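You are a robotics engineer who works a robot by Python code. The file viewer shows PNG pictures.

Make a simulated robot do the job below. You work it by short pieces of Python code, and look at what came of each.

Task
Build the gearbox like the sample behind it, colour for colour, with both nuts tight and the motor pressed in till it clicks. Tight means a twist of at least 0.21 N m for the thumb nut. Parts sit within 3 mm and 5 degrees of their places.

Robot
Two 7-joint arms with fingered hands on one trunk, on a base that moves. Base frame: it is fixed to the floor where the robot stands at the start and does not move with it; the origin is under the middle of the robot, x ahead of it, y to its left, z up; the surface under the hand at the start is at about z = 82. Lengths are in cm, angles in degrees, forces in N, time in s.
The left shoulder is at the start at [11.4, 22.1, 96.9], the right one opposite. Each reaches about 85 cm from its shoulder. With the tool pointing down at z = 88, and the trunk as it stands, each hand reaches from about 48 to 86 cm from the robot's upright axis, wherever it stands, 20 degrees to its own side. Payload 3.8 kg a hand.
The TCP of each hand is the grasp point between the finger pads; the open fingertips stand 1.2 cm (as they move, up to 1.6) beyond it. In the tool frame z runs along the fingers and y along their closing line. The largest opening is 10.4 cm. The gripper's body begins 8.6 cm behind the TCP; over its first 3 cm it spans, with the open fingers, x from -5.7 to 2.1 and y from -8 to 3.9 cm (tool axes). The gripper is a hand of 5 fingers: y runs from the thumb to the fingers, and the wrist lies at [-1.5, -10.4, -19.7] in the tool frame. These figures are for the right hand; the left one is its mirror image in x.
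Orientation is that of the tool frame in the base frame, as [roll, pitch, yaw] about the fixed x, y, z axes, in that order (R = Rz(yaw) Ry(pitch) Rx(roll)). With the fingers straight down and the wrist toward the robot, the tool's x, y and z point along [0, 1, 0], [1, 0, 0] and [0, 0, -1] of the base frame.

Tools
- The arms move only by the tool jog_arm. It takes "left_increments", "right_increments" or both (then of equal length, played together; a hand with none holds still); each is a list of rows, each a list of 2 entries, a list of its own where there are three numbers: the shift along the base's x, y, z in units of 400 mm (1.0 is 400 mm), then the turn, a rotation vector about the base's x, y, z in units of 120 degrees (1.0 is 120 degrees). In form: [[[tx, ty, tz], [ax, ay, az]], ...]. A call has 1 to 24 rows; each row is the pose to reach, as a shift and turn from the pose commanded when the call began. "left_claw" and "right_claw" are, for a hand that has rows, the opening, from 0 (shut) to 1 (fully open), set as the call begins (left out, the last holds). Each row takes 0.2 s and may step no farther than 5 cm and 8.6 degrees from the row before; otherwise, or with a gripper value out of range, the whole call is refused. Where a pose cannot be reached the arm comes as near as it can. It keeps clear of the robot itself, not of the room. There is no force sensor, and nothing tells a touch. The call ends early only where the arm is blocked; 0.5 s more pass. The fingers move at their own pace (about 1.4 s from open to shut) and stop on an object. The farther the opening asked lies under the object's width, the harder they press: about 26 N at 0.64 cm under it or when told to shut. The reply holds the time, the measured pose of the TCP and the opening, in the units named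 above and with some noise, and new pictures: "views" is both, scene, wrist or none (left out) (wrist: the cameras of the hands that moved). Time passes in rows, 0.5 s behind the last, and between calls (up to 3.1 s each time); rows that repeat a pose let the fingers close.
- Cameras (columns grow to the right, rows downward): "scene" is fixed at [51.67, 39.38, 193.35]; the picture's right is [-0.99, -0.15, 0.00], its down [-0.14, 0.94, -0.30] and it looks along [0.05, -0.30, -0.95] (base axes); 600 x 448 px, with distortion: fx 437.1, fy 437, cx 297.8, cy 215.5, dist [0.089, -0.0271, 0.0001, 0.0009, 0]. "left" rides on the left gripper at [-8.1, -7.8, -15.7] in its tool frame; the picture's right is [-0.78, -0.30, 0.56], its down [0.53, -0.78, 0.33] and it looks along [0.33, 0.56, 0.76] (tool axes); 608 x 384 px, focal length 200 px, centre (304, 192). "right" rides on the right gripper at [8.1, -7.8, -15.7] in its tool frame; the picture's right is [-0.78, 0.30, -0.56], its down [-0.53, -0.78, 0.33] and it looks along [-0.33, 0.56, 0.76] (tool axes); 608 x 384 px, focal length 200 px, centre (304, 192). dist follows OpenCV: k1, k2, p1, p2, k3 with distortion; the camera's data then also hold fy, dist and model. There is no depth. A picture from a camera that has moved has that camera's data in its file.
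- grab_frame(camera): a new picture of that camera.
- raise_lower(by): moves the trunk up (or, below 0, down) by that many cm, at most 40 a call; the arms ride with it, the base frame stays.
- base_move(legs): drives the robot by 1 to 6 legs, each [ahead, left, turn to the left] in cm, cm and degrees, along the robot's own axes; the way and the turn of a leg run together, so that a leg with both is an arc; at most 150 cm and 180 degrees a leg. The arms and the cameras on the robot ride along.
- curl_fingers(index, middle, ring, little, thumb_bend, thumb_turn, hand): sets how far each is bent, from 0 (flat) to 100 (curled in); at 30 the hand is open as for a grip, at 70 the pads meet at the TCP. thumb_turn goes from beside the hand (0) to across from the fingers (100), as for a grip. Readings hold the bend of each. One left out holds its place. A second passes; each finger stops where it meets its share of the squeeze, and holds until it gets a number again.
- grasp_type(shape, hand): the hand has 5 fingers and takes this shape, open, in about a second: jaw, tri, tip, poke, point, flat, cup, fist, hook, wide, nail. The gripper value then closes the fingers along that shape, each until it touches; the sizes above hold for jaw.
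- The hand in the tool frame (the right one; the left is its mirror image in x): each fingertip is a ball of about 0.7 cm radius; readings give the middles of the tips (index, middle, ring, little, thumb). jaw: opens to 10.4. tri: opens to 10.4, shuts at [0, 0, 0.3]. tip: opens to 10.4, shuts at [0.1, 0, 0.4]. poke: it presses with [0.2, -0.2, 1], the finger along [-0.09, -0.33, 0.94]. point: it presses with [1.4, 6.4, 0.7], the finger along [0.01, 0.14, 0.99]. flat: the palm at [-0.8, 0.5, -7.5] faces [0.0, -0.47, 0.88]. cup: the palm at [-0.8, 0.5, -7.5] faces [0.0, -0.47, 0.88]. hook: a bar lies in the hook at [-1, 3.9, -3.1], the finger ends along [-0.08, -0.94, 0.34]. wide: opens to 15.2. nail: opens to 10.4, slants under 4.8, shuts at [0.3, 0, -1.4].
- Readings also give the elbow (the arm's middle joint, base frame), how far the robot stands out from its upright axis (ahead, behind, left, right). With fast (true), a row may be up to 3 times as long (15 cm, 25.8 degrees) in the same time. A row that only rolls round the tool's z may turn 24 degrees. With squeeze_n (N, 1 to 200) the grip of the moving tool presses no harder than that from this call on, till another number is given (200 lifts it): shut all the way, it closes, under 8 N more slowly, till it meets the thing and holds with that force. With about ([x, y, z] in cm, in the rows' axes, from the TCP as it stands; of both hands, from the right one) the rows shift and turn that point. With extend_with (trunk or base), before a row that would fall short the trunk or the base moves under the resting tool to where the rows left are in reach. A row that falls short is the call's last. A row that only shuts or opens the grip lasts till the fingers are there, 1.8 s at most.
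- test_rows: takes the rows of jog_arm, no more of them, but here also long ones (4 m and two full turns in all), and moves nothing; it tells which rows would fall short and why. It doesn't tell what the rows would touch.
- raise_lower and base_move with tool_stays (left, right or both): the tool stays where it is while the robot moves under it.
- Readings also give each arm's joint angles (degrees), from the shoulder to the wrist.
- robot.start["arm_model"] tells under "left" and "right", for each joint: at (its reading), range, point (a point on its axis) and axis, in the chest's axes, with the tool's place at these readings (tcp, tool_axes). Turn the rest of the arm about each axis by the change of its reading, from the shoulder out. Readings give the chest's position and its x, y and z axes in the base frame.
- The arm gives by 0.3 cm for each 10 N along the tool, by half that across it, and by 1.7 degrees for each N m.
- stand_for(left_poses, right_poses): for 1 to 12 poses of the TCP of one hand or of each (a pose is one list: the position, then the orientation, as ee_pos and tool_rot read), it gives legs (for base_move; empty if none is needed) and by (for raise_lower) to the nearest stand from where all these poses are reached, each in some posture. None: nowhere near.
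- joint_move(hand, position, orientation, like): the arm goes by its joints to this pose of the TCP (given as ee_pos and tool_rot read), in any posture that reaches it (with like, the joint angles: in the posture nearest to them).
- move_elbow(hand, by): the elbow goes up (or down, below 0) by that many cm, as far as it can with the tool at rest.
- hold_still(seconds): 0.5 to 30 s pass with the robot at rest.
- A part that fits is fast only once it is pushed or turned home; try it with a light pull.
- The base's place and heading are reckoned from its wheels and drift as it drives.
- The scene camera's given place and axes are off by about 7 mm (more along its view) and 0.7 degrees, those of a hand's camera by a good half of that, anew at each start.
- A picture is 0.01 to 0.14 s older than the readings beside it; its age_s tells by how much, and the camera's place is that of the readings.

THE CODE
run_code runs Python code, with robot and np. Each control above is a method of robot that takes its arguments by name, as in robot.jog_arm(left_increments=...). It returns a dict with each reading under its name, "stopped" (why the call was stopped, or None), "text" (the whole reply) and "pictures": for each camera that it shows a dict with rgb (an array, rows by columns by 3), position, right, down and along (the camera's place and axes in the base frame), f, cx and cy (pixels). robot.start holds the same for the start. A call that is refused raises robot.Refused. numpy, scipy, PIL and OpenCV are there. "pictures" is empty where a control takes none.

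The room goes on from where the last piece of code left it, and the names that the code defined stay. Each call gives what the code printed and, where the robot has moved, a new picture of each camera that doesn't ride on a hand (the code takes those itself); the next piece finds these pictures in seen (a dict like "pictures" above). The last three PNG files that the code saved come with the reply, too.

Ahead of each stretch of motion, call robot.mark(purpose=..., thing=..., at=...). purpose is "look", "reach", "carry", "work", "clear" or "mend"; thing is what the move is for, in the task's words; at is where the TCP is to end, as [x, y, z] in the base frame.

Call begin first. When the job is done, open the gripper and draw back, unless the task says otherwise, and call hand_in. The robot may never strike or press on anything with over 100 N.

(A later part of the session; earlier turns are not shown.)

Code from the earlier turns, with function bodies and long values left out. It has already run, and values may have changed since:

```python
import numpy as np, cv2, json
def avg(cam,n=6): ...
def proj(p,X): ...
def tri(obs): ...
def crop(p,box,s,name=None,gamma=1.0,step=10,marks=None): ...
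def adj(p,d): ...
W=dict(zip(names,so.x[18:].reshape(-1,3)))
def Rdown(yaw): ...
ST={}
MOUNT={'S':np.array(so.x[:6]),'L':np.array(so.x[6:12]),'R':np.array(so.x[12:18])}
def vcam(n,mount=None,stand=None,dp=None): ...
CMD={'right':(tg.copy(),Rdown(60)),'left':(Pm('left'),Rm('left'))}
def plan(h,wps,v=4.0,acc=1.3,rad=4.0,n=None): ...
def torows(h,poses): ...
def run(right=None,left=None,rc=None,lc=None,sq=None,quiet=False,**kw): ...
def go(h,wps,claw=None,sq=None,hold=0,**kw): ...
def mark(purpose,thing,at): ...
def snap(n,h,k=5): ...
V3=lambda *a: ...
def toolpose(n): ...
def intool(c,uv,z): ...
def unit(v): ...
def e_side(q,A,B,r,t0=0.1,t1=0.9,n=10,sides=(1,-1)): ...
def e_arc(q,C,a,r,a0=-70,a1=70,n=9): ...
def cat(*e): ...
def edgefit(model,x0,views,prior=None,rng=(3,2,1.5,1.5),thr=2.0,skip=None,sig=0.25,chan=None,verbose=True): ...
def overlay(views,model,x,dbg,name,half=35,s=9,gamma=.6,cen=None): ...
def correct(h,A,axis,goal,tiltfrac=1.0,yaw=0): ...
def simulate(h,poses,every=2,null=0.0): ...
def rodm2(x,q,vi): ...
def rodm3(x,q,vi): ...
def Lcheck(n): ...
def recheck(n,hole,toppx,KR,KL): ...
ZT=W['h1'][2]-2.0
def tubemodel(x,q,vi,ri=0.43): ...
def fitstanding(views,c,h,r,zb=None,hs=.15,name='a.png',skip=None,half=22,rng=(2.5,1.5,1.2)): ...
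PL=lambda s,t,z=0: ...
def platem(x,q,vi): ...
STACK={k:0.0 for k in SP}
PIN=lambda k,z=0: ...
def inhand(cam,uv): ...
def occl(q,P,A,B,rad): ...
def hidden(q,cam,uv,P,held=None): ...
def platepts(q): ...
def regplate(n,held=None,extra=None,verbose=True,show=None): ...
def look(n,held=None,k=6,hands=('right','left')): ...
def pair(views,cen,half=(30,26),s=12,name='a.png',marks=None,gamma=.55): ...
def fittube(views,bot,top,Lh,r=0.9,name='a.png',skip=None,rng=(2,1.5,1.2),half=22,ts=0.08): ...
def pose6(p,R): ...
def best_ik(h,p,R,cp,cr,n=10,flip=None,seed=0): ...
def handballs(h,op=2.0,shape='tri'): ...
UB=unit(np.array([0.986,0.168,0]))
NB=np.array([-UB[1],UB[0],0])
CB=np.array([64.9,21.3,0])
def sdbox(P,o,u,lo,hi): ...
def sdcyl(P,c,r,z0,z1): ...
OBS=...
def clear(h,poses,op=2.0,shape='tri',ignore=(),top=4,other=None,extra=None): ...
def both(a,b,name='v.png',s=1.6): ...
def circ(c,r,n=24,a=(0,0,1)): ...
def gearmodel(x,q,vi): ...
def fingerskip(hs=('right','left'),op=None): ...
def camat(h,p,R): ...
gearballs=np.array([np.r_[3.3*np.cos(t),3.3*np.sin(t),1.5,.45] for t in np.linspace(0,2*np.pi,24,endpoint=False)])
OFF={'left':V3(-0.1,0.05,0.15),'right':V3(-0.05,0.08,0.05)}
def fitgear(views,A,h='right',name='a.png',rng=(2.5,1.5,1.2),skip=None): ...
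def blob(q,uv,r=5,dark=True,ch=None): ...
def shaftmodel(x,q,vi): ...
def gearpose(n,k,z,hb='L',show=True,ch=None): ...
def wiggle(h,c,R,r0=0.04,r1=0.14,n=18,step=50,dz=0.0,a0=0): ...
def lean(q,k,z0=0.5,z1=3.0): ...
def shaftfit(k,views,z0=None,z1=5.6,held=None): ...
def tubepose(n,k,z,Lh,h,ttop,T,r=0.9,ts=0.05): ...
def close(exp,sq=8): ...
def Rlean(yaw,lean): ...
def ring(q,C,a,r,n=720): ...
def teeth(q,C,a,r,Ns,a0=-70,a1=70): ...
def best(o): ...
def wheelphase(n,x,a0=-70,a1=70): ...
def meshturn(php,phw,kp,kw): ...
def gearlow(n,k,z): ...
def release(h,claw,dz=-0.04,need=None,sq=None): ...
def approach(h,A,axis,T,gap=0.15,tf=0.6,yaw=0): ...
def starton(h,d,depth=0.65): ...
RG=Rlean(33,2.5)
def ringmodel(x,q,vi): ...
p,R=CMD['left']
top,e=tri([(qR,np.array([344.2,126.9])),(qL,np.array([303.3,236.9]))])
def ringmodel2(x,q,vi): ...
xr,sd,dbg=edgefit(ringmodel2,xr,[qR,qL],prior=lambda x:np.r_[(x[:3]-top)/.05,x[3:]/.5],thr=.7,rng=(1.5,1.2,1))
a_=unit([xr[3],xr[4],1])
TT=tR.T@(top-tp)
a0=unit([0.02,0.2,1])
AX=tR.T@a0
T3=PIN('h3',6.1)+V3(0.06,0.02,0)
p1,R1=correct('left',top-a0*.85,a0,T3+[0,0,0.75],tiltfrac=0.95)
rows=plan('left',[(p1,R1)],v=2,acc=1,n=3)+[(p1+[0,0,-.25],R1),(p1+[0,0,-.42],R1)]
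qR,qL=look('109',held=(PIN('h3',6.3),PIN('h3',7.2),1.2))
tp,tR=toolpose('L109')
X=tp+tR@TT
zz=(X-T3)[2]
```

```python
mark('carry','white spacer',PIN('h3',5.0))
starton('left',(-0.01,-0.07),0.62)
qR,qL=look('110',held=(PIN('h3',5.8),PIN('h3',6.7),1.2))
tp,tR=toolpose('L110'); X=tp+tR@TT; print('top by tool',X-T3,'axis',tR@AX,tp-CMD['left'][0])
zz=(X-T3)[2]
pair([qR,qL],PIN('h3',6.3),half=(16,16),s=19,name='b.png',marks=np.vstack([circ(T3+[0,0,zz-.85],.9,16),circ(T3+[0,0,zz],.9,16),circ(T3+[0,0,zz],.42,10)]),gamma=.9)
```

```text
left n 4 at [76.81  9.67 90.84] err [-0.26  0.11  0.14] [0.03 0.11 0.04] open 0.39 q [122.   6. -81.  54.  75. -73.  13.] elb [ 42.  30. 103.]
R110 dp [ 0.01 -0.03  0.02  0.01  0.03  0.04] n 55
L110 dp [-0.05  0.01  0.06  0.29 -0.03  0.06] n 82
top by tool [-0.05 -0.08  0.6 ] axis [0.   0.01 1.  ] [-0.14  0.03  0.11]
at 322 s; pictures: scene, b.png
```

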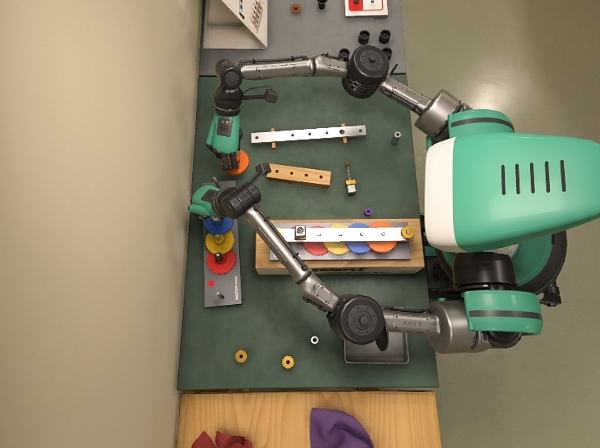

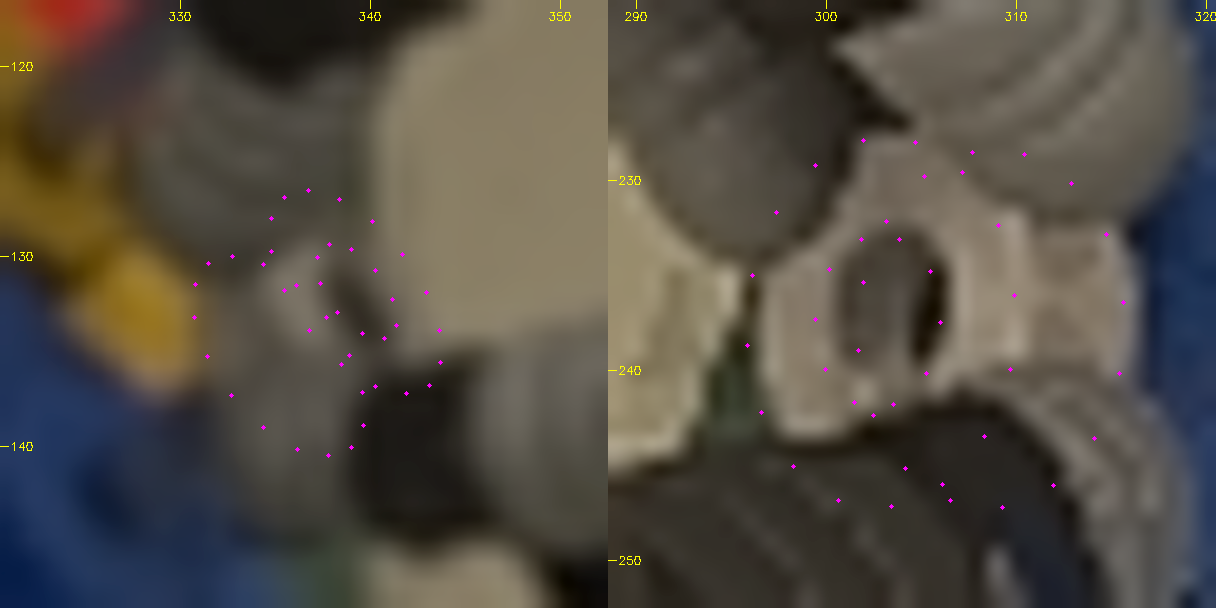

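```python
p,R=CMD['left']
go('left',[(p+[0.02,0.03,-1.8],R)],v=.6,acc=.25)
qR,qL=look('111',held=(PIN('h3',4),PIN('h3',4.9),1.2))
tp,tR=toolpose('L111'); X=tp+tR@TT; print('top by tool',X-PIN('h3',0),tp-CMD['left'][0])
pair([qR,qL],PIN('h3',4.6),half=(20,20),s=15,name='b.png',marks=np.vstack([circ(PIN('h3',3.78),.9,16),circ(PIN('h3',4.62),.9,16)]),gamma=.9)
xt=fitstanding([vcam('L45'),vcam('L62'),vcam('L97')],W['tubeL'],4.65,0.8,name='a.png',half=40) if all(0<proj(vcam(n),W['tubeL'])[0]<600 for n in ('L45','L62','L97')) else print([proj(vcam(n),W['tubeL']) for n in ('L45','L62','L97','L49','L94','L72')])
```

```text
left n 6 at [76.98  9.59 89.15] err [-0.11  0.    0.25] [0.03 0.11 0.04] open 0.39 q [120.   7. -82.  55.  74. -72.  14.] elb [ 41.  31. 102.]
R111 dp [ 0.01 -0.01  0.    0.01  0.04  0.03] n 41
L111 dp [-0.05  0.05  0.02  0.25  0.    0.07] n 77
top by tool [ 0.03 -0.04  4.95] [-0.14  0.02  0.17]
[array([646.18, 297.55]), array([759.8 , 226.98]), array([682.54, 340.63]), array([364.76, 441.32]), array([278.65, 410.31]), array([478.28, 466.39])]
at 323 s; pictures: scene, b.png
```

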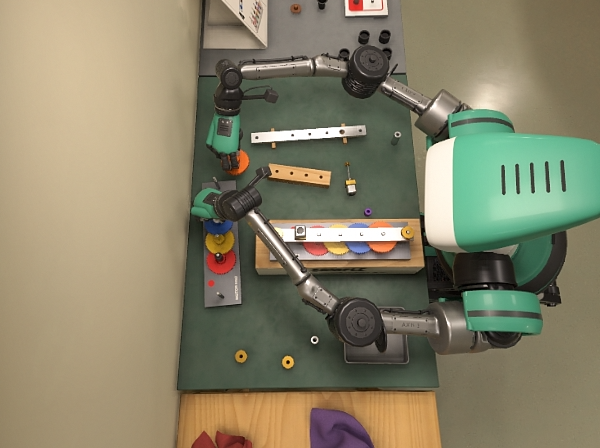

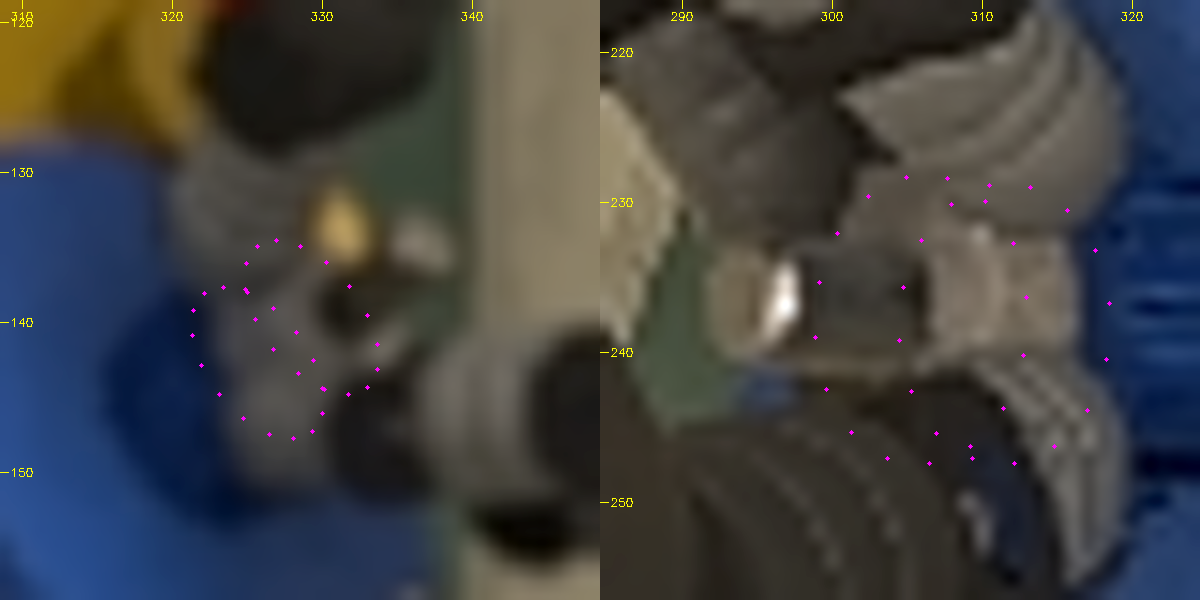

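```python
p,R=CMD['left']
mark('clear','white spacer',p+[0,0,5])
release('left',0.31,-0.15)
STACK['h3']=4.62
RL58=Rdown(-58)
tl=V3(W['tubeL'][0],W['tubeL'][1],85.6)-OFF['left']-RL58@V3(0,-0.05,0)
pl=plan('left',[(p+[0,0,5.5],R),(V3(69,26,95.5),Rdown(-38)),(tl+[3,-1,8.5],Rdown(-55)),(tl+[0,0,4],RL58),(tl,RL58)],v=4.0,acc=.9,rad=3)
u=blob(vcam('R110'),(302,227),6); GTOP=intool('R',u,0.18); print(u,GTOP)
T4=PIN('h4',6.1)+V3(0.03,-0.02,0)
hr=T4+[0,0,1.0+1.95]-RG@GTOP-V3(-0.03,0.08,0.08)
pr=[CMD['right']]*4+plan('right',[(V3(75.3,-5.5,95.4),Rlean(78,2.5)),(V3(hr[0],hr[1],95.4),RG),(hr,RG)],v=3.0,acc=.55,rad=2.0)
print(len(pl),len(pr))
clear('left',pl,3.3,ignore=('table','tubeL'),other=pr,top=6); clear('right',pr,2.3,ignore=('table',),extra=gearballs,top=5); clear('right',[(PIN('h4',2.65+2.1),RG)],4.2,ignore=('table','h4'))
simulate('left',pl,every=5,null=.05)
print(robot.test_rows(left_increments=torows('left',pl[::-1][::2][::-1]))['text'].split('\n')[0])
```

```text
left n 1 at [77.09  9.55 89.09] err [-0.   -0.04  0.34] [0.03 0.11 0.04] open 0.58 q [120.   7. -82.  55.  74. -72.  14.] elb [ 42.  31. 102.]
wait 3.12
[303.04 227.21] [-0.27  0.32  0.18]
18 21
  clear left h3 0.8 @0 [-0.0, -2.3, 0.3]; h4 1.4 @0 [-0.7, 3.2, -1.6]; wall 2.9 @0 [4.7, 2.8, -8.5]; h2 3.0 @0 [-0.0, -2.6, -0.6]; h1 4.3 @6 [-0.7, 2.3, 0.4]; sL 4.5 @8 [1.0, 2.3, 0.4]
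  clear right sR 1.2 @20 [-3.2, -0.9, 1.5]; h3 1.5 @20 [3.2, 0.9, 1.5]; h4 2.4 @20 [-1.0, 1.8, 0.4]; wall 3.4 @19 [-4.7, 2.8, -8.5]; h2 5.6 @20 [3.2, 0.9, 1.5]
  clear right h3 2.9 @0 [0.7, 2.8, 0.4]; sR 3.0 @0 [-4.4, 1.0, -5.5]; wall 3.0 @0 [-4.7, 2.8, -8.5]; sbar 5.7 @0 [8.5, -8.5, -16.7]
0 [77.09  9.59 89.19] q [120.   7. -82.  55.  74. -72.  14.] err 0.0 m 30 elb [ 41.  31. 102.] wr [ 68.  12. 109.] cam [ 66.   3. 104.]
5 [73.09 17.71 94.94] q [121.  24. -74.  68.  83. -77.   4.] err 0.0 m 38 elb [ 39.  39. 103.] wr [ 65.  23. 115.] cam [ 62.  14. 110.]
10 [59.74 30.26 94.71] q [113.  57. -63.  96. 103. -82. -14.] err 0.0 m 33 elb [28. 52. 99.] wr [ 54.  39. 114.] cam [ 49.  30. 110.]
15 [48.49 35.06 87.25] q [100.  84. -61. 117. 117. -75. -32.] err 0.0 m 27 elb [15. 56. 97.] wr [ 44.  45. 107.] cam [ 38.  37. 103.]
17 [48.47 35.06 85.5 ] q [ 99.  85. -63. 118. 116. -72. -34.] err 0.0 m 26 elb [14. 56. 97.] wr [ 44.  45. 105.] cam [ 38.  37. 101.]
every row is in reach
at 325 s; pictures: scene
```

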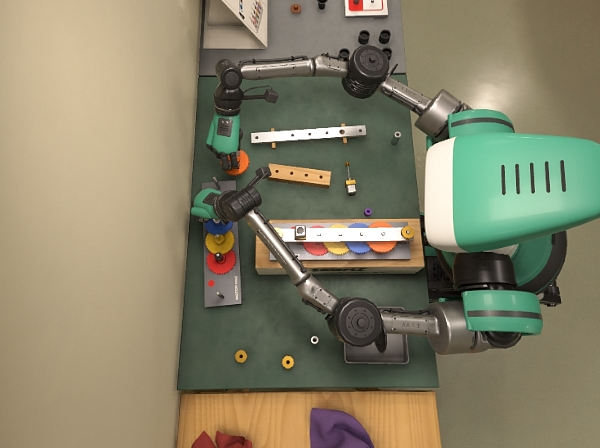

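```python
mark('reach','standoff tube (left hand); orange gear to its shaft (right hand)',tl)
run(right=pr,left=pl)
qL=snap('L112','left',5)
tp,tR=toolpose('L112'); print(tp-CMD['left'][0],ST['right_opening'])
xt=fitstanding([qL],W['tubeL'],4.65,0.8,name='a.png',half=36,skip=fingerskip(('left',)),hs=.05)
print(tR.T@(xt[:3]+[0,0,3.3]-tp))
```

```text
right n 21 at [77.68  5.35 93.17] err [ 0.1  -0.06  0.13] [ 0.28 -0.06  0.2 ] open 1.58 q [ 136.   27. -104.   69.  100.  -57.   18.] elb [ 45. -24. 108.]
left n 21 at [48.36 35.24 85.51] err [-0.11  0.18  0.01] [0.25 0.16 0.2 ] open 3.1 q [ 94.  85. -59. 118. 115. -72. -33.] elb [14. 56. 98.]
[0.11 0.18 0.18] 1.58
fit [48.594, 35.122, 81.91, 0.001, -0.001, 4.751, 0.894] sd [0.022, 0.012, 0.02, 0.002, 0.002, 0.032, 0.008] n [46] med 0.17 px
[-0.05  0.11  0.47]
at 330 s; pictures: scene, a.png
```

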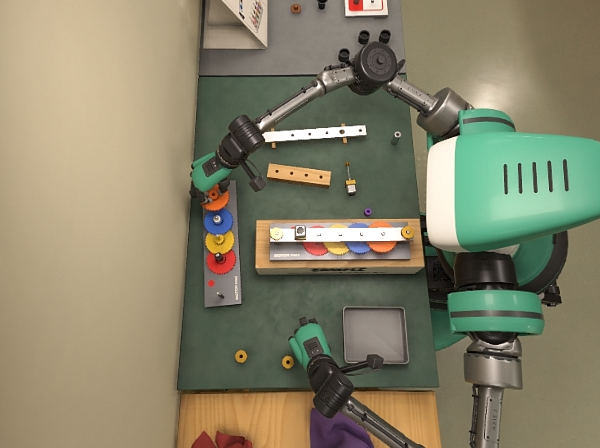

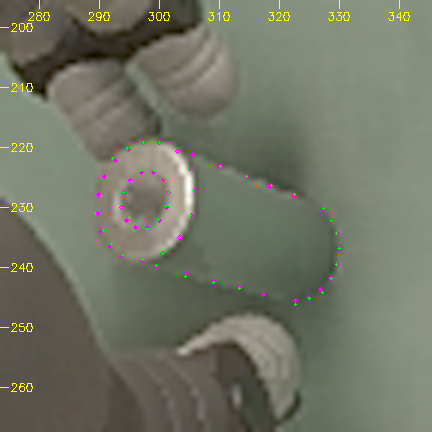

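```python
run(left=[CMD['left']]*3,lc=0,sq=8)
print(ST['left_opening'],ST['left_fingertips'])
```

```text
left n 3 at [48.35 35.23 85.5 ] err [-0.12  0.17  0.  ] [0.25 0.16 0.2 ] open 0.93 q [ 94.  85. -59. 118. 115. -72. -34.] elb [14. 56. 98.]
0.93 [[-0.89, 1.23, 0.42], [0.87, 1.03, 0.39], [2.52, -0.75, -6.04], [3.54, -0.8, -6.63], [-0.07, -1.33, 0.27]]
at 331 s; pictures: scene
```

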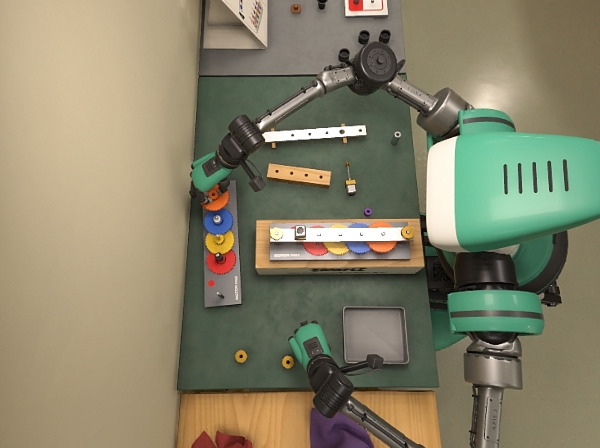

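```python
qa=snap('L113','left',3); u=blob(qa,(297.5,230),5); TT=intool('L',u,-0.98); print(u,TT)
p,R=CMD['left']; OBS.pop('tubeL',None)
TS=PIN('sL',7.1); RS=Rdown(-52)
hl=TS+[0,0,1.0+4.72]-RS@TT-OFF['left']
pl=plan('left',[(p+[0,0,3],R),(V3(62,32,98),Rdown(-55)),(V3(hl[0],hl[1],98),RS),(hl,RS)],v=3.2,acc=.5,rad=2.2)
tubeballs=np.array([[0,0,z,.9] for z in (1,2,2.9)])
clear('left',pl,1.8,ignore=('table',),extra=tubeballs,other=[CMD['right']])
mark('carry','standoff tube',hl)
run(left=pl)
x=gearpose('114','h4',7.0); print(x[:3]-T4,*lean(vcam('L114'),'h4',3.0,4.5))
both(vcam('R114'),vcam('L114'))
```

```text
[297.2  228.81] [-0.02  0.13 -0.98]
  clear left sL 0.8 @16 [0.0, 0.0, 2.9]; wall 3.5 @15 [4.7, 2.8, -8.5]; nutB 5.5 @0 [0.0, 0.0, 2.9]; h1 8.4 @16 [-0.7, 1.6, 0.4]
left n 17 at [72.09 28.7  95.7 ] err [-0.09  0.1   0.05] [ 0.06 -0.08 -0.2 ] open 0.8 q [118.  30. -64.  53.  98. -86. -34.] elb [ 37.  42. 102.]
R114 dp [ 0.06 -0.03 -0.05  0.    0.02  0.11] n 89
L114 dp [-0.06 -0.14  0.07  0.1  -0.09  0.19] n 79
fit [77.957, 5.425, 91.022, 0.005, -0.008, 3.666, 0.621, 1.234, 1.943] sd [0.014, 0.011, 0.029, 0.008, 0.006, 0.012, 0.053, 0.017, 0.025] n [43, 49] med 0.12 px
top [ 0.01 -0.07  3.04] [[-0.0, 0.0], [-0.0, -0.0]] bottom [ 0.01 -0.03  1.06] | in tool top [-0.28  0.28  0.1 ] bottom [-0.25  0.21  2.07] tool-CMD [-0.02  0.06  0.04]
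[-0.02 -0.01  1.01] [0.82 0.57 0.  ] [-0.69  0.31  0.3 ] [0.08 0.05 0.01]
at 335 s; pictures: scene, a.png, v.png
```

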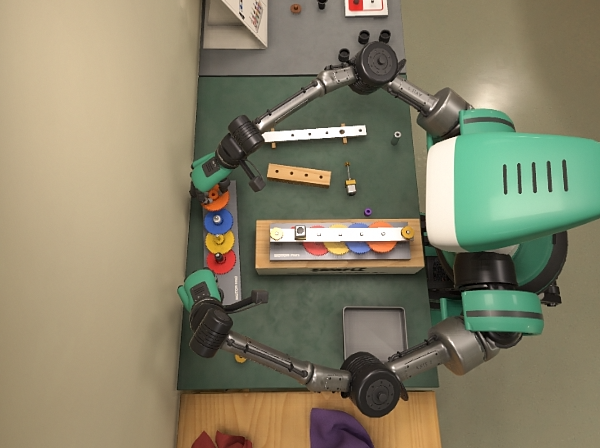

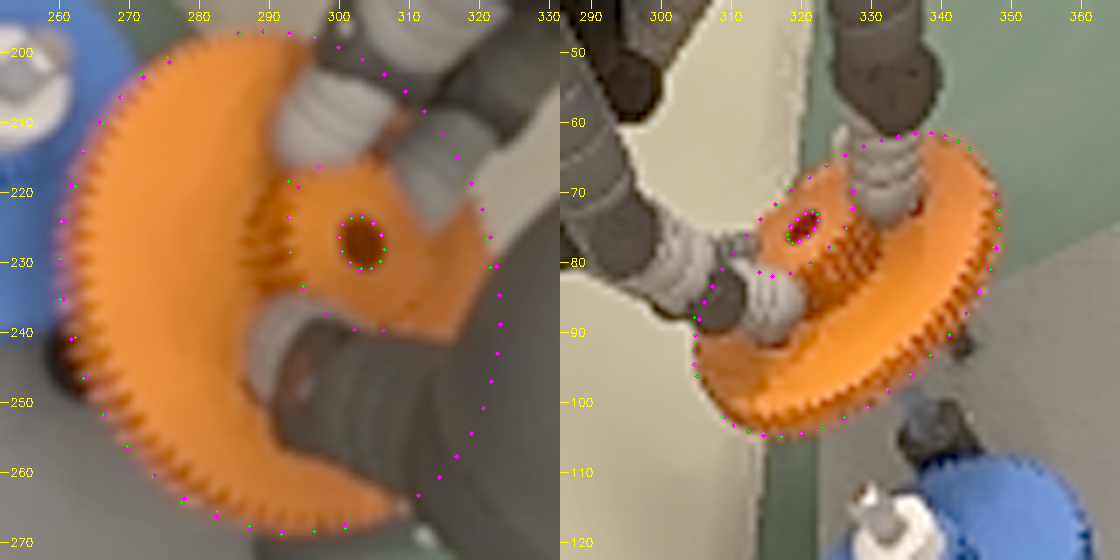

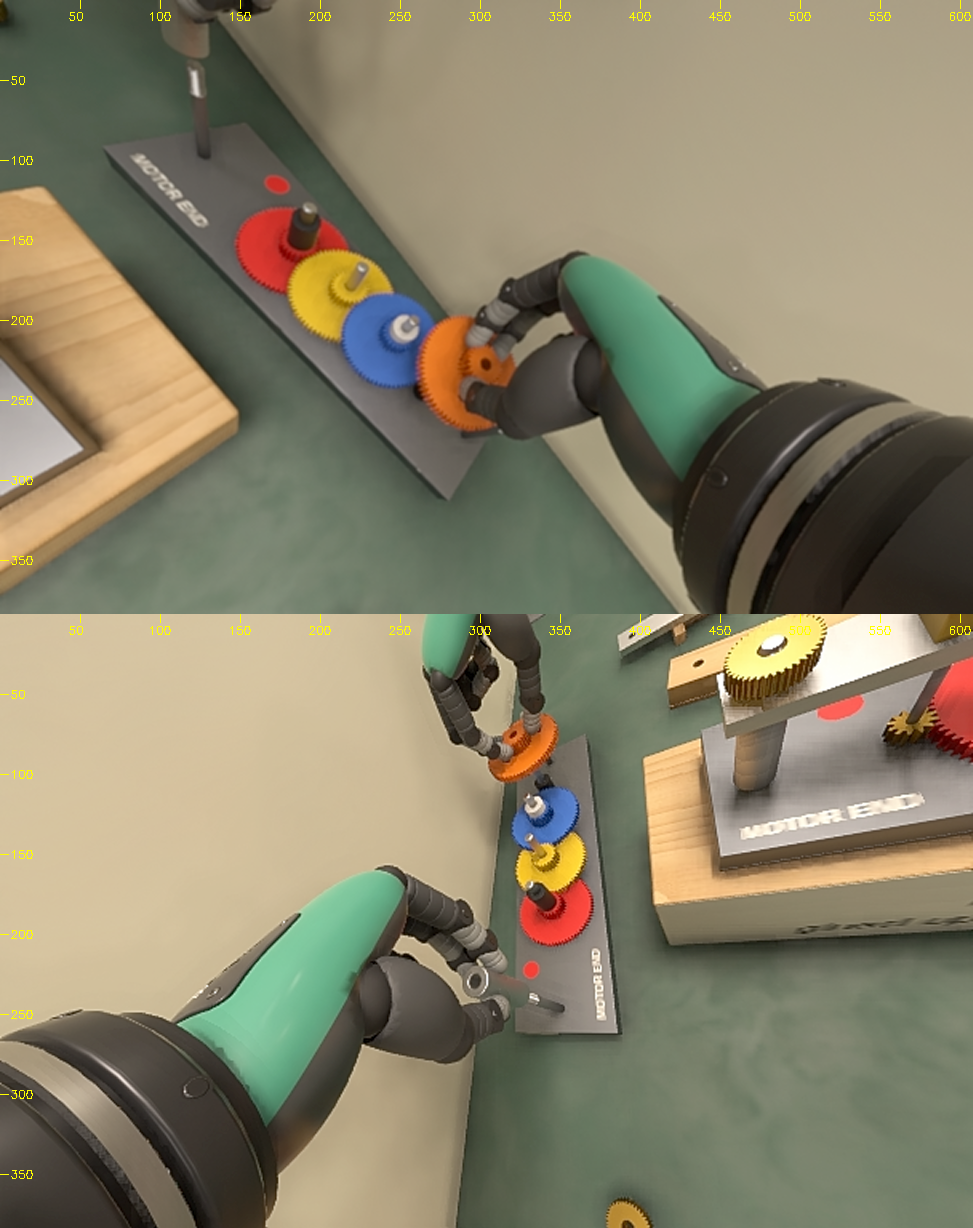

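```python
qR,qL=vcam('R114'),vcam('L114'); xo=x.copy(); GTOP=V3(-0.28,0.28,0.1)
def tubelow(x,q,vi):
    A=x[:3]; a=unit([x[3],x[4],1]); B=A+a*4.72; r=.9
    if vi==0: return cat(e_side(q,A,B,r,0.06,0.36,5),e_arc(q,A,a,r,-70,70,9))
    return cat(e_side(q,A,B,r,0.08,0.45,6),e_arc(q,A,a,r,-70,70,9),e_arc(q,B,a,r,0,340,18),e_arc(q,B,a,.43,0,330,12))
tp,tR=toolpose('L114'); X=tp+tR@TT
xt,sd,dbg=edgefit(tubelow,np.r_[X-[0,0,4.72],0,0],[qR,qL],prior=lambda x:x[3:]/.05,thr=1,rng=(2.5,1.5,1.2))
overlay([qR,qL],tubelow,xt,dbg,'a.png',half=32,s=9,gamma=.8,cen=TS+[0,0,2])
print('tube bottom',xt[:3]-TS)
def studfit(k,views):
    def m(x,q,vi): return e_side(q,PIN(k,0)+[x[0],x[1],0],PIN(k,7.1)+[x[0],x[1],0],x[2],.15,.93,16)
    x_,sd,dbg=edgefit(m,np.r_[0,0,.39],views,thr=1,rng=(1.5,1,1),verbose=False); print(k,x_,sd); return x_
studfit('sL',[qR,vcam('L90'),vcam('L97'),vcam('R81')])
for n in ('R114','L114','L105','L108'):
    print(n,teeth(vcam(n),PIN('h3',3.75),V3(0,0,1),1.2,[24],-90,90)[0])
for w in ((-70,70),(-100,0),(0,90)): print(w,wheelphase('R114',xo,*w))
```

```text
fit [71.982, 28.539, 92.233, 0.02, 0.019] sd [0.008, 0.013, 0.013, 0.003, 0.004] n [18, 50] med 0.20 px
tube bottom [-0.24  0.    1.22]
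sL [0.01 0.01 0.39] [0.   0.01 0.  ]
R114 (24, np.float64(2.1916902656710056), np.float64(-0.1378353489968174))
L114 (24, np.float64(8.568818020299084), np.float64(-2.722874878584442))
L105 (24, np.float64(19.00144355487325), np.float64(-2.221376930926665))
L108 (24, np.float64(25.773044226598216), np.float64(-1.0700450866439473))
(-70, 70) (np.float64(10.326037222227672), np.float64(-2.0450654666956685))
(-100, 0) (np.float64(8.35968236223338), np.float64(-1.7028871431684864))
(0, 90) (np.float64(7.9173349639880115), np.float64(-2.326161436285892))
at 335 s; pictures: a.png
```

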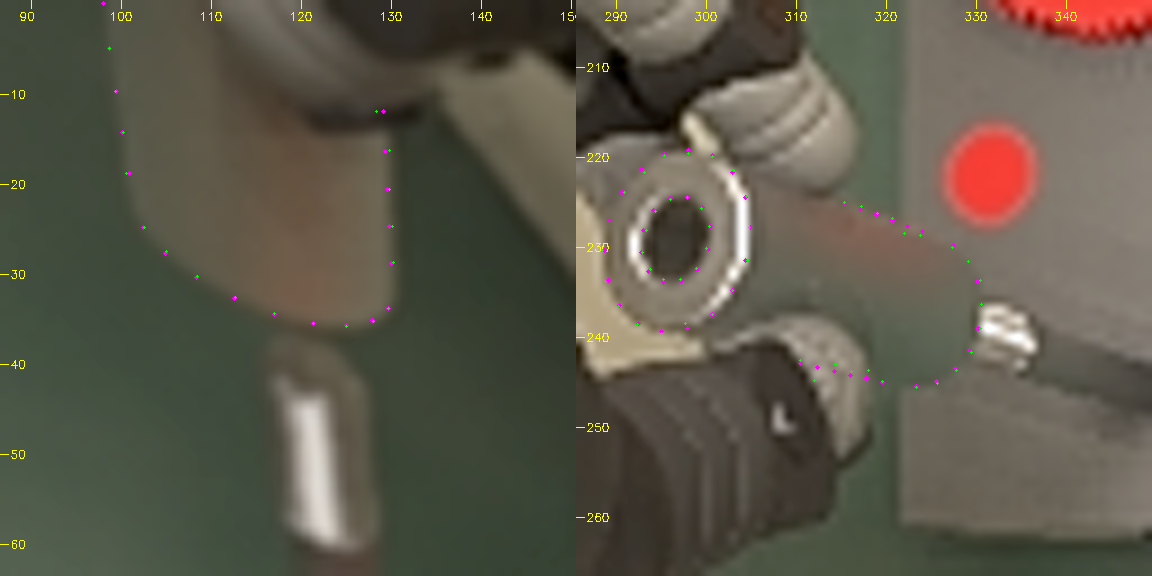

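```python
yt=meshturn(-1.5,-1.7,'h3','h4'); print(yt)
def approws(h,A,axis,T,gap=0.15,tf=0.6,yaw=0):
    p,R=correct(h,A,unit(axis),T+[0,0,gap],tiltfrac=tf,yaw=yaw); dz=CMD[h][0][2]-p[2]; print(h,'move',p-CMD[h][0])
    return [(p+[0,0,dz*f],R) for f in (0.85,0.5,0.18,0)]
mark('carry','orange gear (right hand), standoff tube (left hand)',PIN('h4',4.75))
run(right=approws('right',xo[:3],[0,0,1],T4,0.2,0,yt),left=approws('left',xt[:3],[xt[3],xt[4],1],TS,0.2,0.8))
def fittubelow(n,h='left'):
    qR,qL=vcam('R'+n),vcam('L'+n); tp,tR=toolpose(h[0].upper()+n); A=tp+tR@TB; a=tR@TA
    vs=[qR,qL] if h=='left' else [qL,qR]
    xt,sd,dbg=edgefit(tubelow,np.r_[A,a[:2]/a[2]],vs,prior=lambda x:x[3:]/.05,thr=1,rng=(2,1.5,1.2),skip=fingerskip((h,)))
    overlay(vs,tubelow,xt,dbg,'b.png',half=32,s=8,gamma=.8,cen=A+[0,0,1.2]); print('tube bottom',xt[:3]-TS,'tool-CMD',tp-CMD[h][0]); return xt
TB=tR.T@(xt[:3]-tp); TA=tR.T@unit([xt[3],xt[4],1])
xo=gearpose('115','h4',6.3); print(xo[:3]-T4); xt=fittubelow('115')
```

```text
-1.7219959778582528
right move [ 0.02  0.02 -0.81]
left move [ 0.19 -0.05 -1.02]
right n 4 at [77.66  5.5  92.23] err [ 0.05  0.07 -0.  ] [0.12 0.19 0.12] open 1.8 q [ 137.   26. -107.   70.  100.  -56.   21.] elb [ 45. -25. 109.]
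left n 4 at [72.33 28.72 94.71] err [-0.04  0.17  0.08] [-0.26  0.01 -0.1 ] open 0.79 q [116.  31. -66.  55.  99. -84. -34.] elb [ 37.  42. 101.]
R115 dp [ 0.09  0.04 -0.03 -0.08 -0.04 -0.02] n 88
L115 dp [ 0.03 -0.02 -0.06  0.01  0.04  0.05] n 80
fit [77.998, 5.411, 90.188, 0.008, -0.012, 3.661, 0.645, 1.226, 1.962] sd [0.015, 0.013, 0.028, 0.007, 0.006, 0.013, 0.048, 0.017, 0.026] n [40, 49] med 0.14 px
top [ 0.07 -0.1   2.19] [[-0.1, 0.1], [-0.1, -0.0]] bottom [ 0.05 -0.05  0.23] | in tool top [-0.31  0.3   0.16] bottom [-0.26  0.24  2.12] tool-CMD [-0.02  0.03  0.07]
[ 0.02 -0.03  0.18]
fit [72.234, 28.521, 91.158, 0.012, 0.01] sd [0.008, 0.015, 0.013, 0.004, 0.004] n [18, 36] med 0.14 px
tube bottom [ 0.01 -0.02  0.15] tool-CMD [-0.04  0.1   0.11]
at 336 s; pictures: scene, a.png, b.png
```

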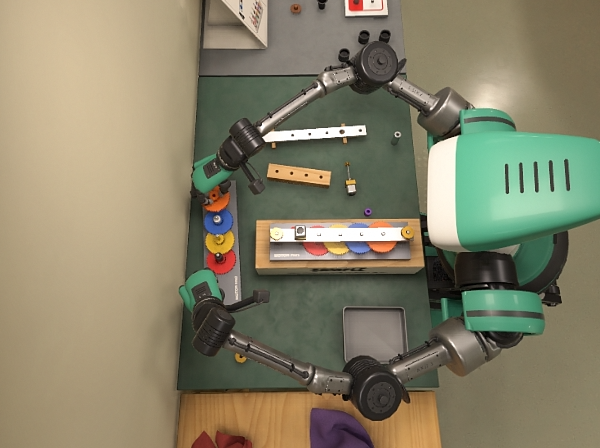

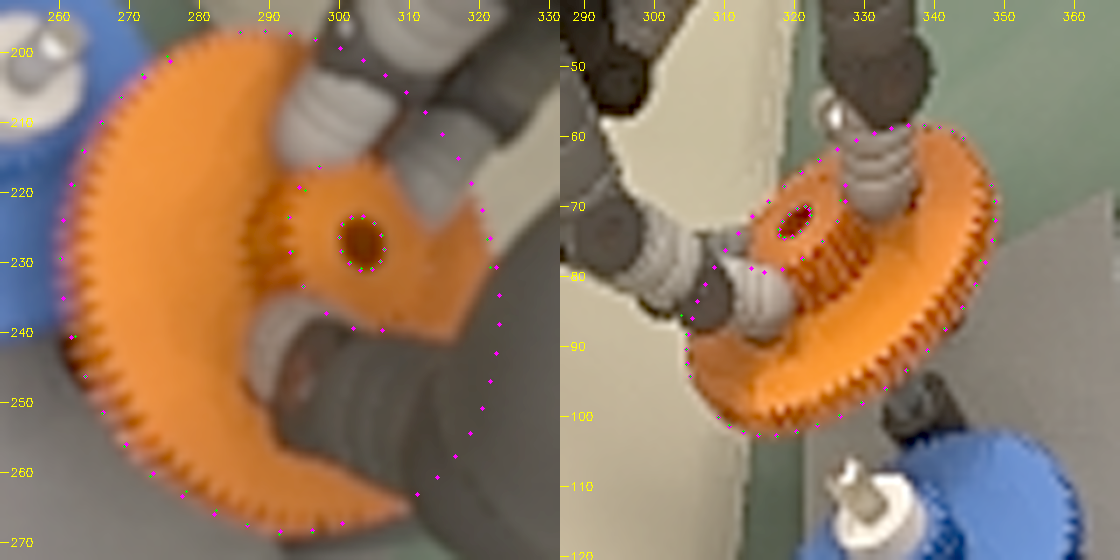

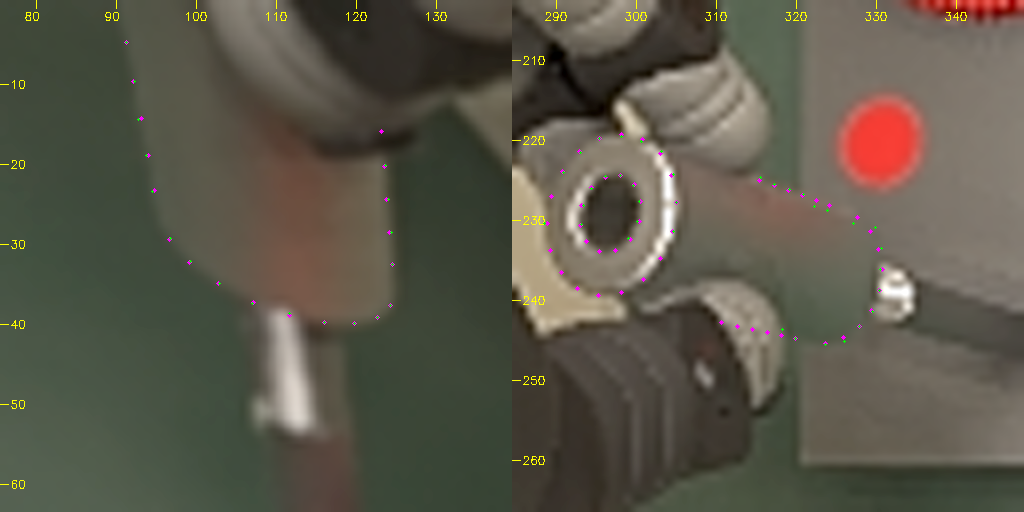

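```python
def startrows(h,d,depth=0.6):
    p,R=CMD[h]; d=V3(d[0],d[1],0)
    return [(p+d+[0,0,-0.06],R),(p+d+[0,0,-0.22],R),(p+d+[0,0,-(0.22+depth)/2],R),(p+d+[0,0,-depth],R)]
run(right=startrows('right',(-0.01,0.02),0.55),left=startrows('left',(0,0.015),0.6))
xo=gearpose('116','h4',5.8); print(xo[:3]-T4); xt=fittubelow('116')
```

```text
right n 4 at [77.57  5.4  91.63] err [-0.03 -0.05 -0.05] [0.12 0.19 0.12] open 1.8 q [ 136.   27. -107.   70.  100.  -55.   21.] elb [ 45. -25. 109.]
left n 4 at [72.25 28.68 94.3 ] err [-0.12  0.12  0.27] [-0.26  0.01 -0.1 ] open 0.94 q [116.  32. -66.  56.  98. -83. -34.] elb [ 37.  43. 101.]
R116 dp [ 0.1  -0.01  0.11 -0.11 -0.05  0.03] n 87
L116 dp [-0.04 -0.02  0.04  0.01 -0.02  0.13] n 73
fit [77.934, 5.449, 89.696, 0.004, -0.006, 3.661, 0.624, 1.214, 1.936] sd [0.015, 0.013, 0.031, 0.007, 0.007, 0.013, 0.056, 0.018, 0.026] n [42, 50] med 0.13 px
top [-0.   -0.06  1.67] [[-0.0, 0.0], [-0.0, -0.0]] bottom [-0.02 -0.01 -0.26] | in tool top [-0.3   0.31  0.14] bottom [-0.25  0.24  2.08] tool-CMD [-0.07  0.04  0.08]
[-0.05  0.01 -0.31]
fit [72.204, 28.538, 90.639, 0.007, -0.015] sd [0.009, 0.017, 0.015, 0.004, 0.005] n [17, 39] med 0.16 px
tube bottom [-0.02  0.   -0.37] tool-CMD [-0.06  0.05  0.16]
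at 337 s; pictures: scene, a.png, b.png
```

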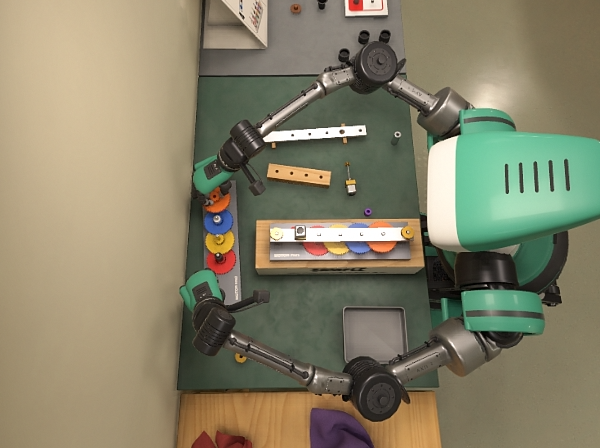

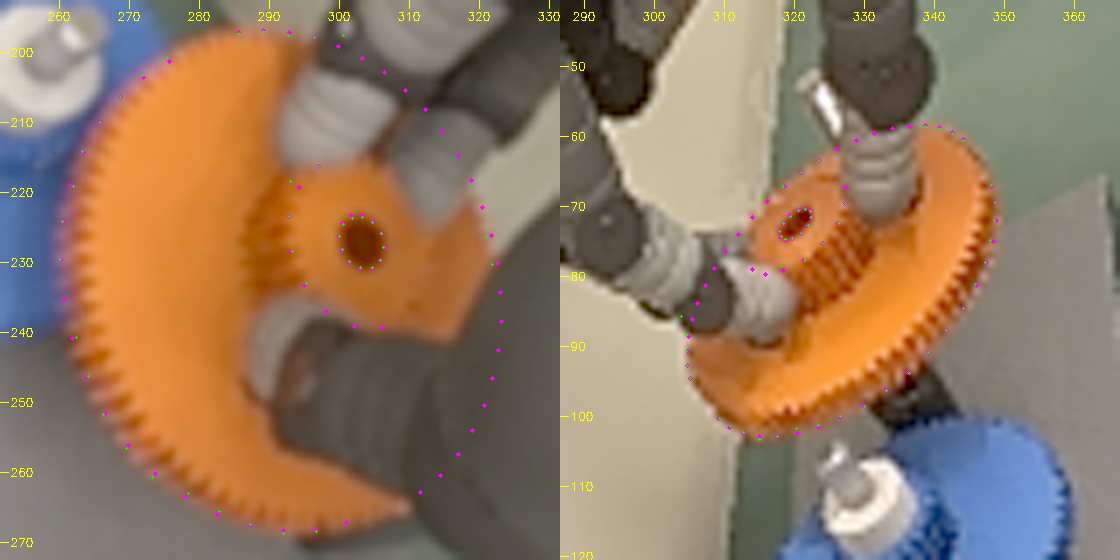

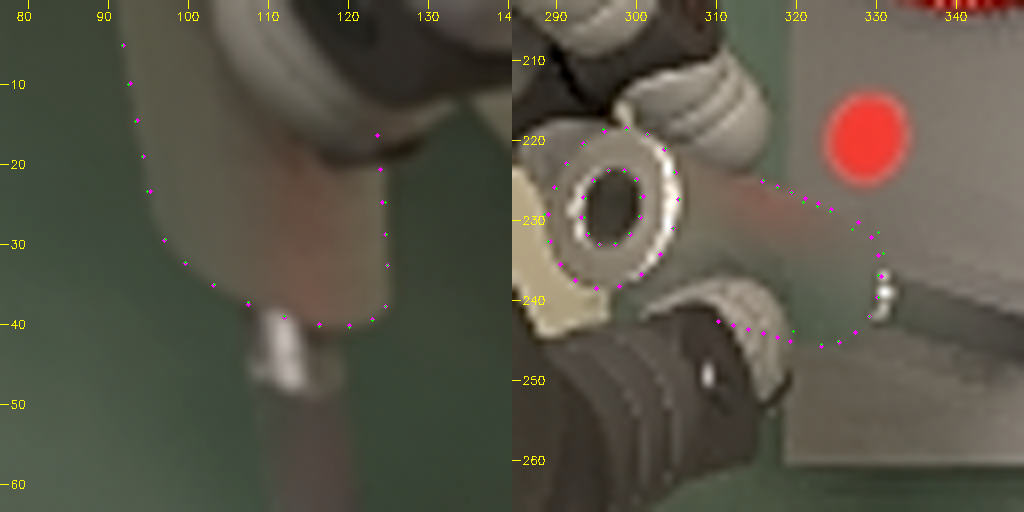

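```python
yt=meshturn(-1.5,wheelphase('R116',xo,-100,0)[1],'h3','h4'); print(yt)
p,R=CMD['right']
pn,Rn=correct('right',xo[:3],V3(0,0,1),PIN('h4',3.48)+[0.02,0.0,0],yaw=yt if abs(yt)>0.3 else 0); print(pn-p)
pr=plan('right',[(V3(pn[0],pn[1],p[2]-1.2),Rn),(pn,Rn)],v=.8,acc=.25,rad=1)
p,R=CMD['left']; pl=plan('left',[(p+[0.01,0.02,-3.0],R)],v=.9,acc=.3)
run(right=pr,left=pl)
xo=gearlow('117','h4',3.5); xt=fittubelow('117')
```

```text
-0.24211063167223656
[ 0.04  0.01 -2.31]
right n 7 at [77.63  5.39 89.12] err [-0.   -0.07 -0.25] [0.12 0.19 0.12] open 1.61 q [ 134.   27. -108.   72.   97.  -53.   23.] elb [ 45. -25. 107.]
left n 7 at [72.29 28.61 91.19] err [-0.09  0.03  0.16] [-0.26  0.01 -0.1 ] open 0.95 q [112.  33. -66.  60.  98. -81. -34.] elb [37. 43. 99.]
R117 dp [ 0.03  0.    0.05 -0.03  0.03  0.15] n 83
L117 dp [ 0.02 -0.06  0.08  0.03  0.06  0.19] n 56
fit [78.021, 5.46, 87.134, 0.001, -0.034] sd [0.017, 0.014, 0.018, 0.007, 0.006] n [25, 35] med 0.26 px
bottom [0.07 0.   3.23] in tool [-0.32  0.27  2.18] tool-CMD [-0.08  0.08 -0.07]
fit [72.213, 28.554, 87.662, 0.015, 0.004] sd [0.008, 0.015, 0.013, 0.004, 0.004] n [17, 38] med 0.13 px
tube bottom [-0.01  0.02 -3.35] tool-CMD [0.   0.08 0.16]
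at 339 s; pictures: scene, a.png, b.png
```

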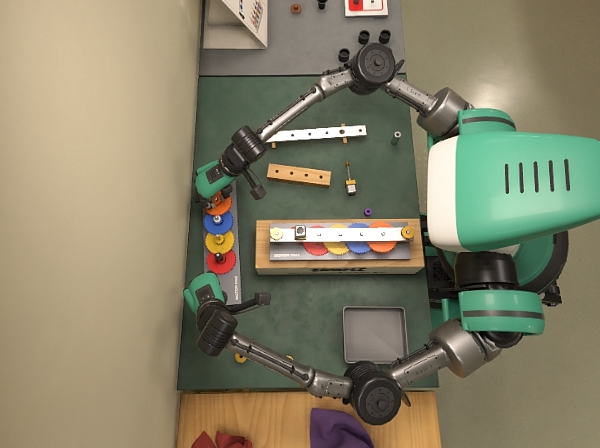

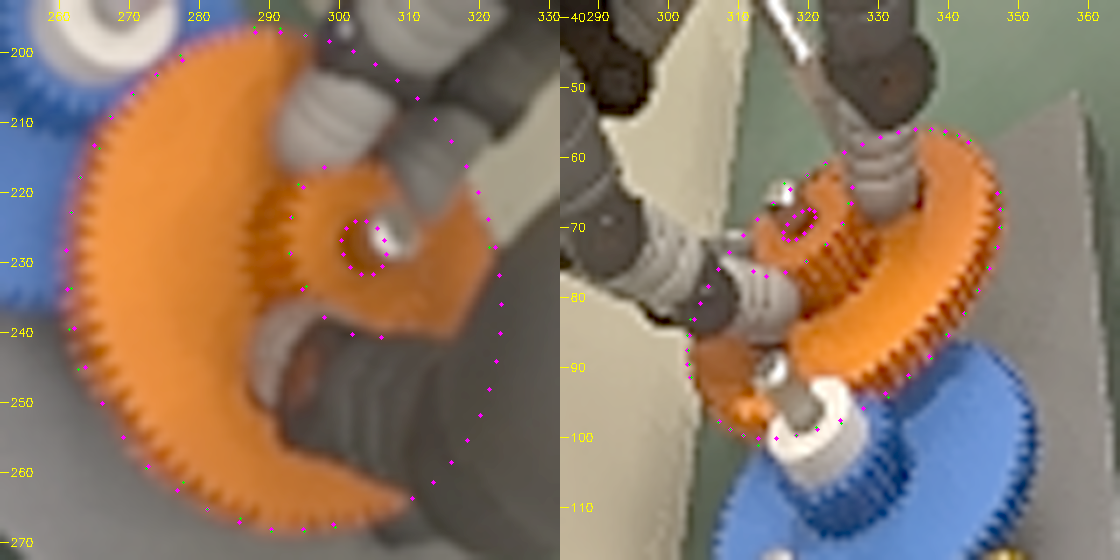

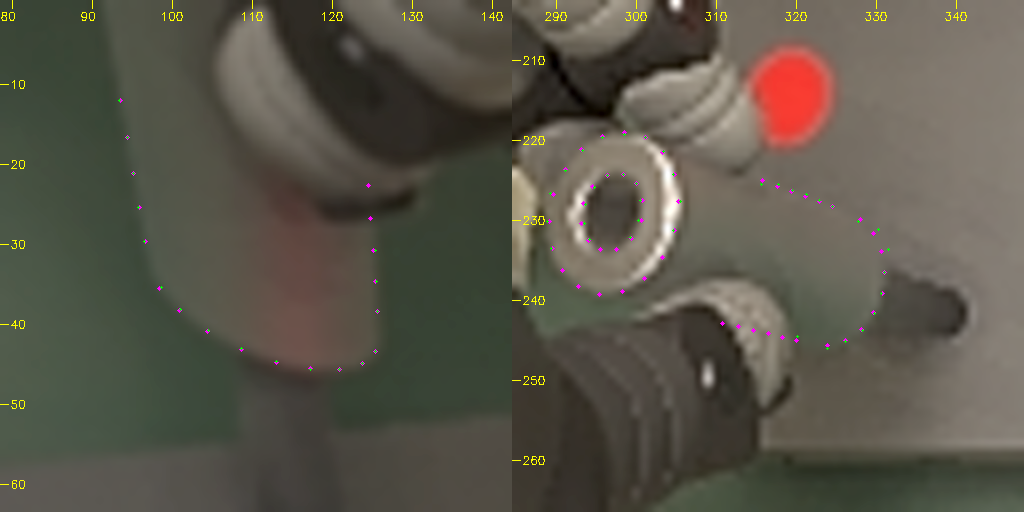

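```python
p,R=CMD['right']; pr=plan('right',[(p+[-0.02,0,-0.62],R)],v=.25,acc=.1)
p,R=CMD['left']; pl=plan('left',[(p+[0.0,-0.01,-3.68],R)],v=1.1,acc=.35)
run(right=pr,left=pl)
xo=gearlow('118','h4',2.72); xt=fittubelow('118')
```

```text
right n 7 at [77.57  5.42 88.66] err [-0.04 -0.04 -0.09] [0.22 0.02 0.12] open 1.63 q [ 134.   28. -108.   73.   97.  -52.   24.] elb [ 46. -25. 107.]
left n 7 at [72.39 28.68 87.55] err [0.01 0.11 0.2 ] [-0.2  -0.07 -0.2 ] open 0.79 q [108.  35. -65.  63.  97. -77. -34.] elb [36. 44. 98.]
R118 dp [-0.05 -0.02  0.02  0.02 -0.09  0.05] n 69
L118 dp [ 0.04  0.05 -0.02 -0.05  0.08  0.12] n 50
fit [78.038, 5.419, 86.55, 0.003, -0.015] sd [0.015, 0.014, 0.017, 0.005, 0.006] n [27, 34] med 0.26 px
bottom [ 0.09 -0.04  2.64] in tool [-0.39  0.29  2.24] tool-CMD [-0.1   0.08  0.02]
fit [72.279, 28.533, 83.886, 0.001, 0.002] sd [0.009, 0.01, 0.016, 0.003, 0.004] n [16, 38] med 0.12 px
tube bottom [ 0.06 -0.01 -7.12] tool-CMD [-0.    0.05  0.13]
at 341 s; pictures: scene, a.png, b.png
```

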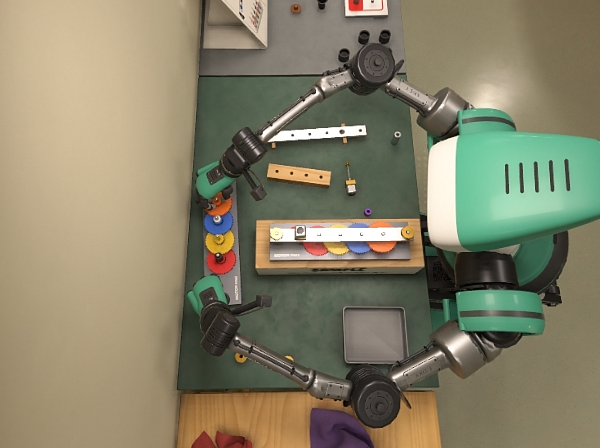

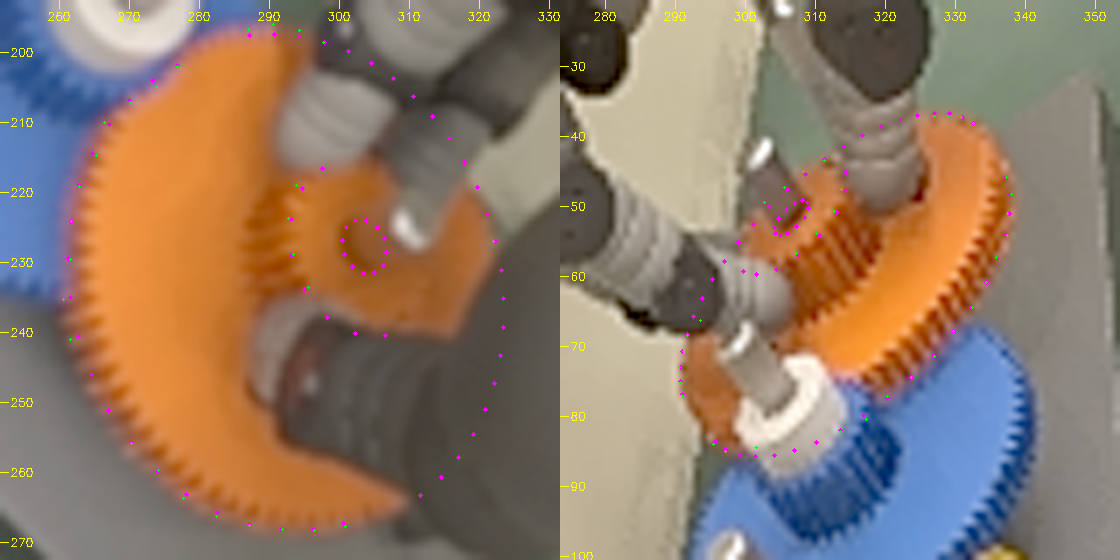

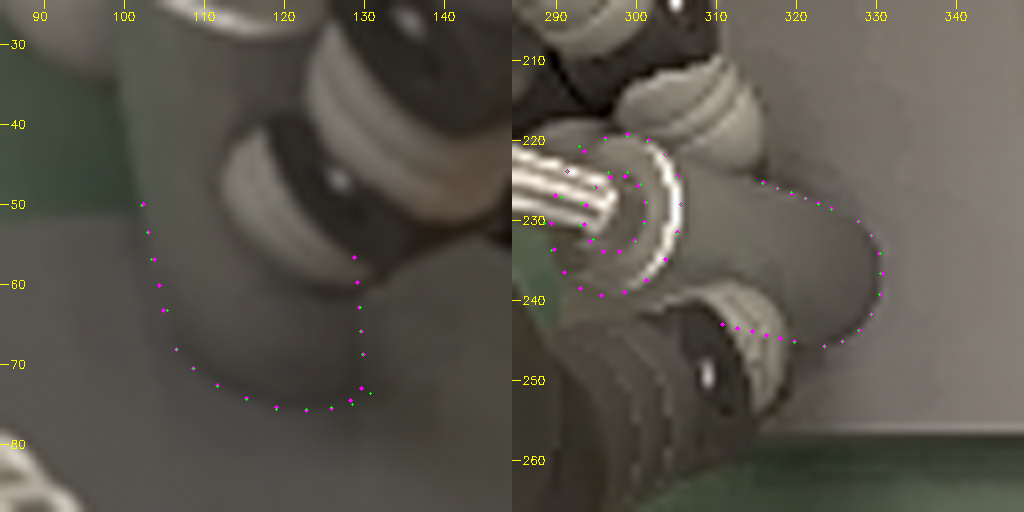

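```python
q=vcam('R104'); q2=vcam('R49'); s=adj(avg('scene',5),MOUNT['S'])
def blockpt(u,n,z): return CB+UB*u+NB*n+V3(0,0,z)
mk=np.array([blockpt(u,-11.9,z) for u in range(-40,1,4) for z in (ZT,90.8)]+[W['purR']])
crop(q,(260,0,460,160),6,'a.png',0.7,marks=proj(q,mk))
crop(s,(335,150,425,235),10,'b.png',0.7,marks=proj(s,mk))
xp=fitstanding([q],W['purR'],1.78,0.9,name='c.png',half=16)
print((W['purR']-CB)@NB+11.9)
```

```text
fit [39.192, 0.661, 81.907, -0.0, -0.0, 1.81, 0.871] sd [0.019, 0.066, 0.02, 0.002, 0.002, 0.03, 0.016] n [47] med 0.16 px
-4.143494959220069
at 341 s; pictures: a.png, b.png, c.png
```

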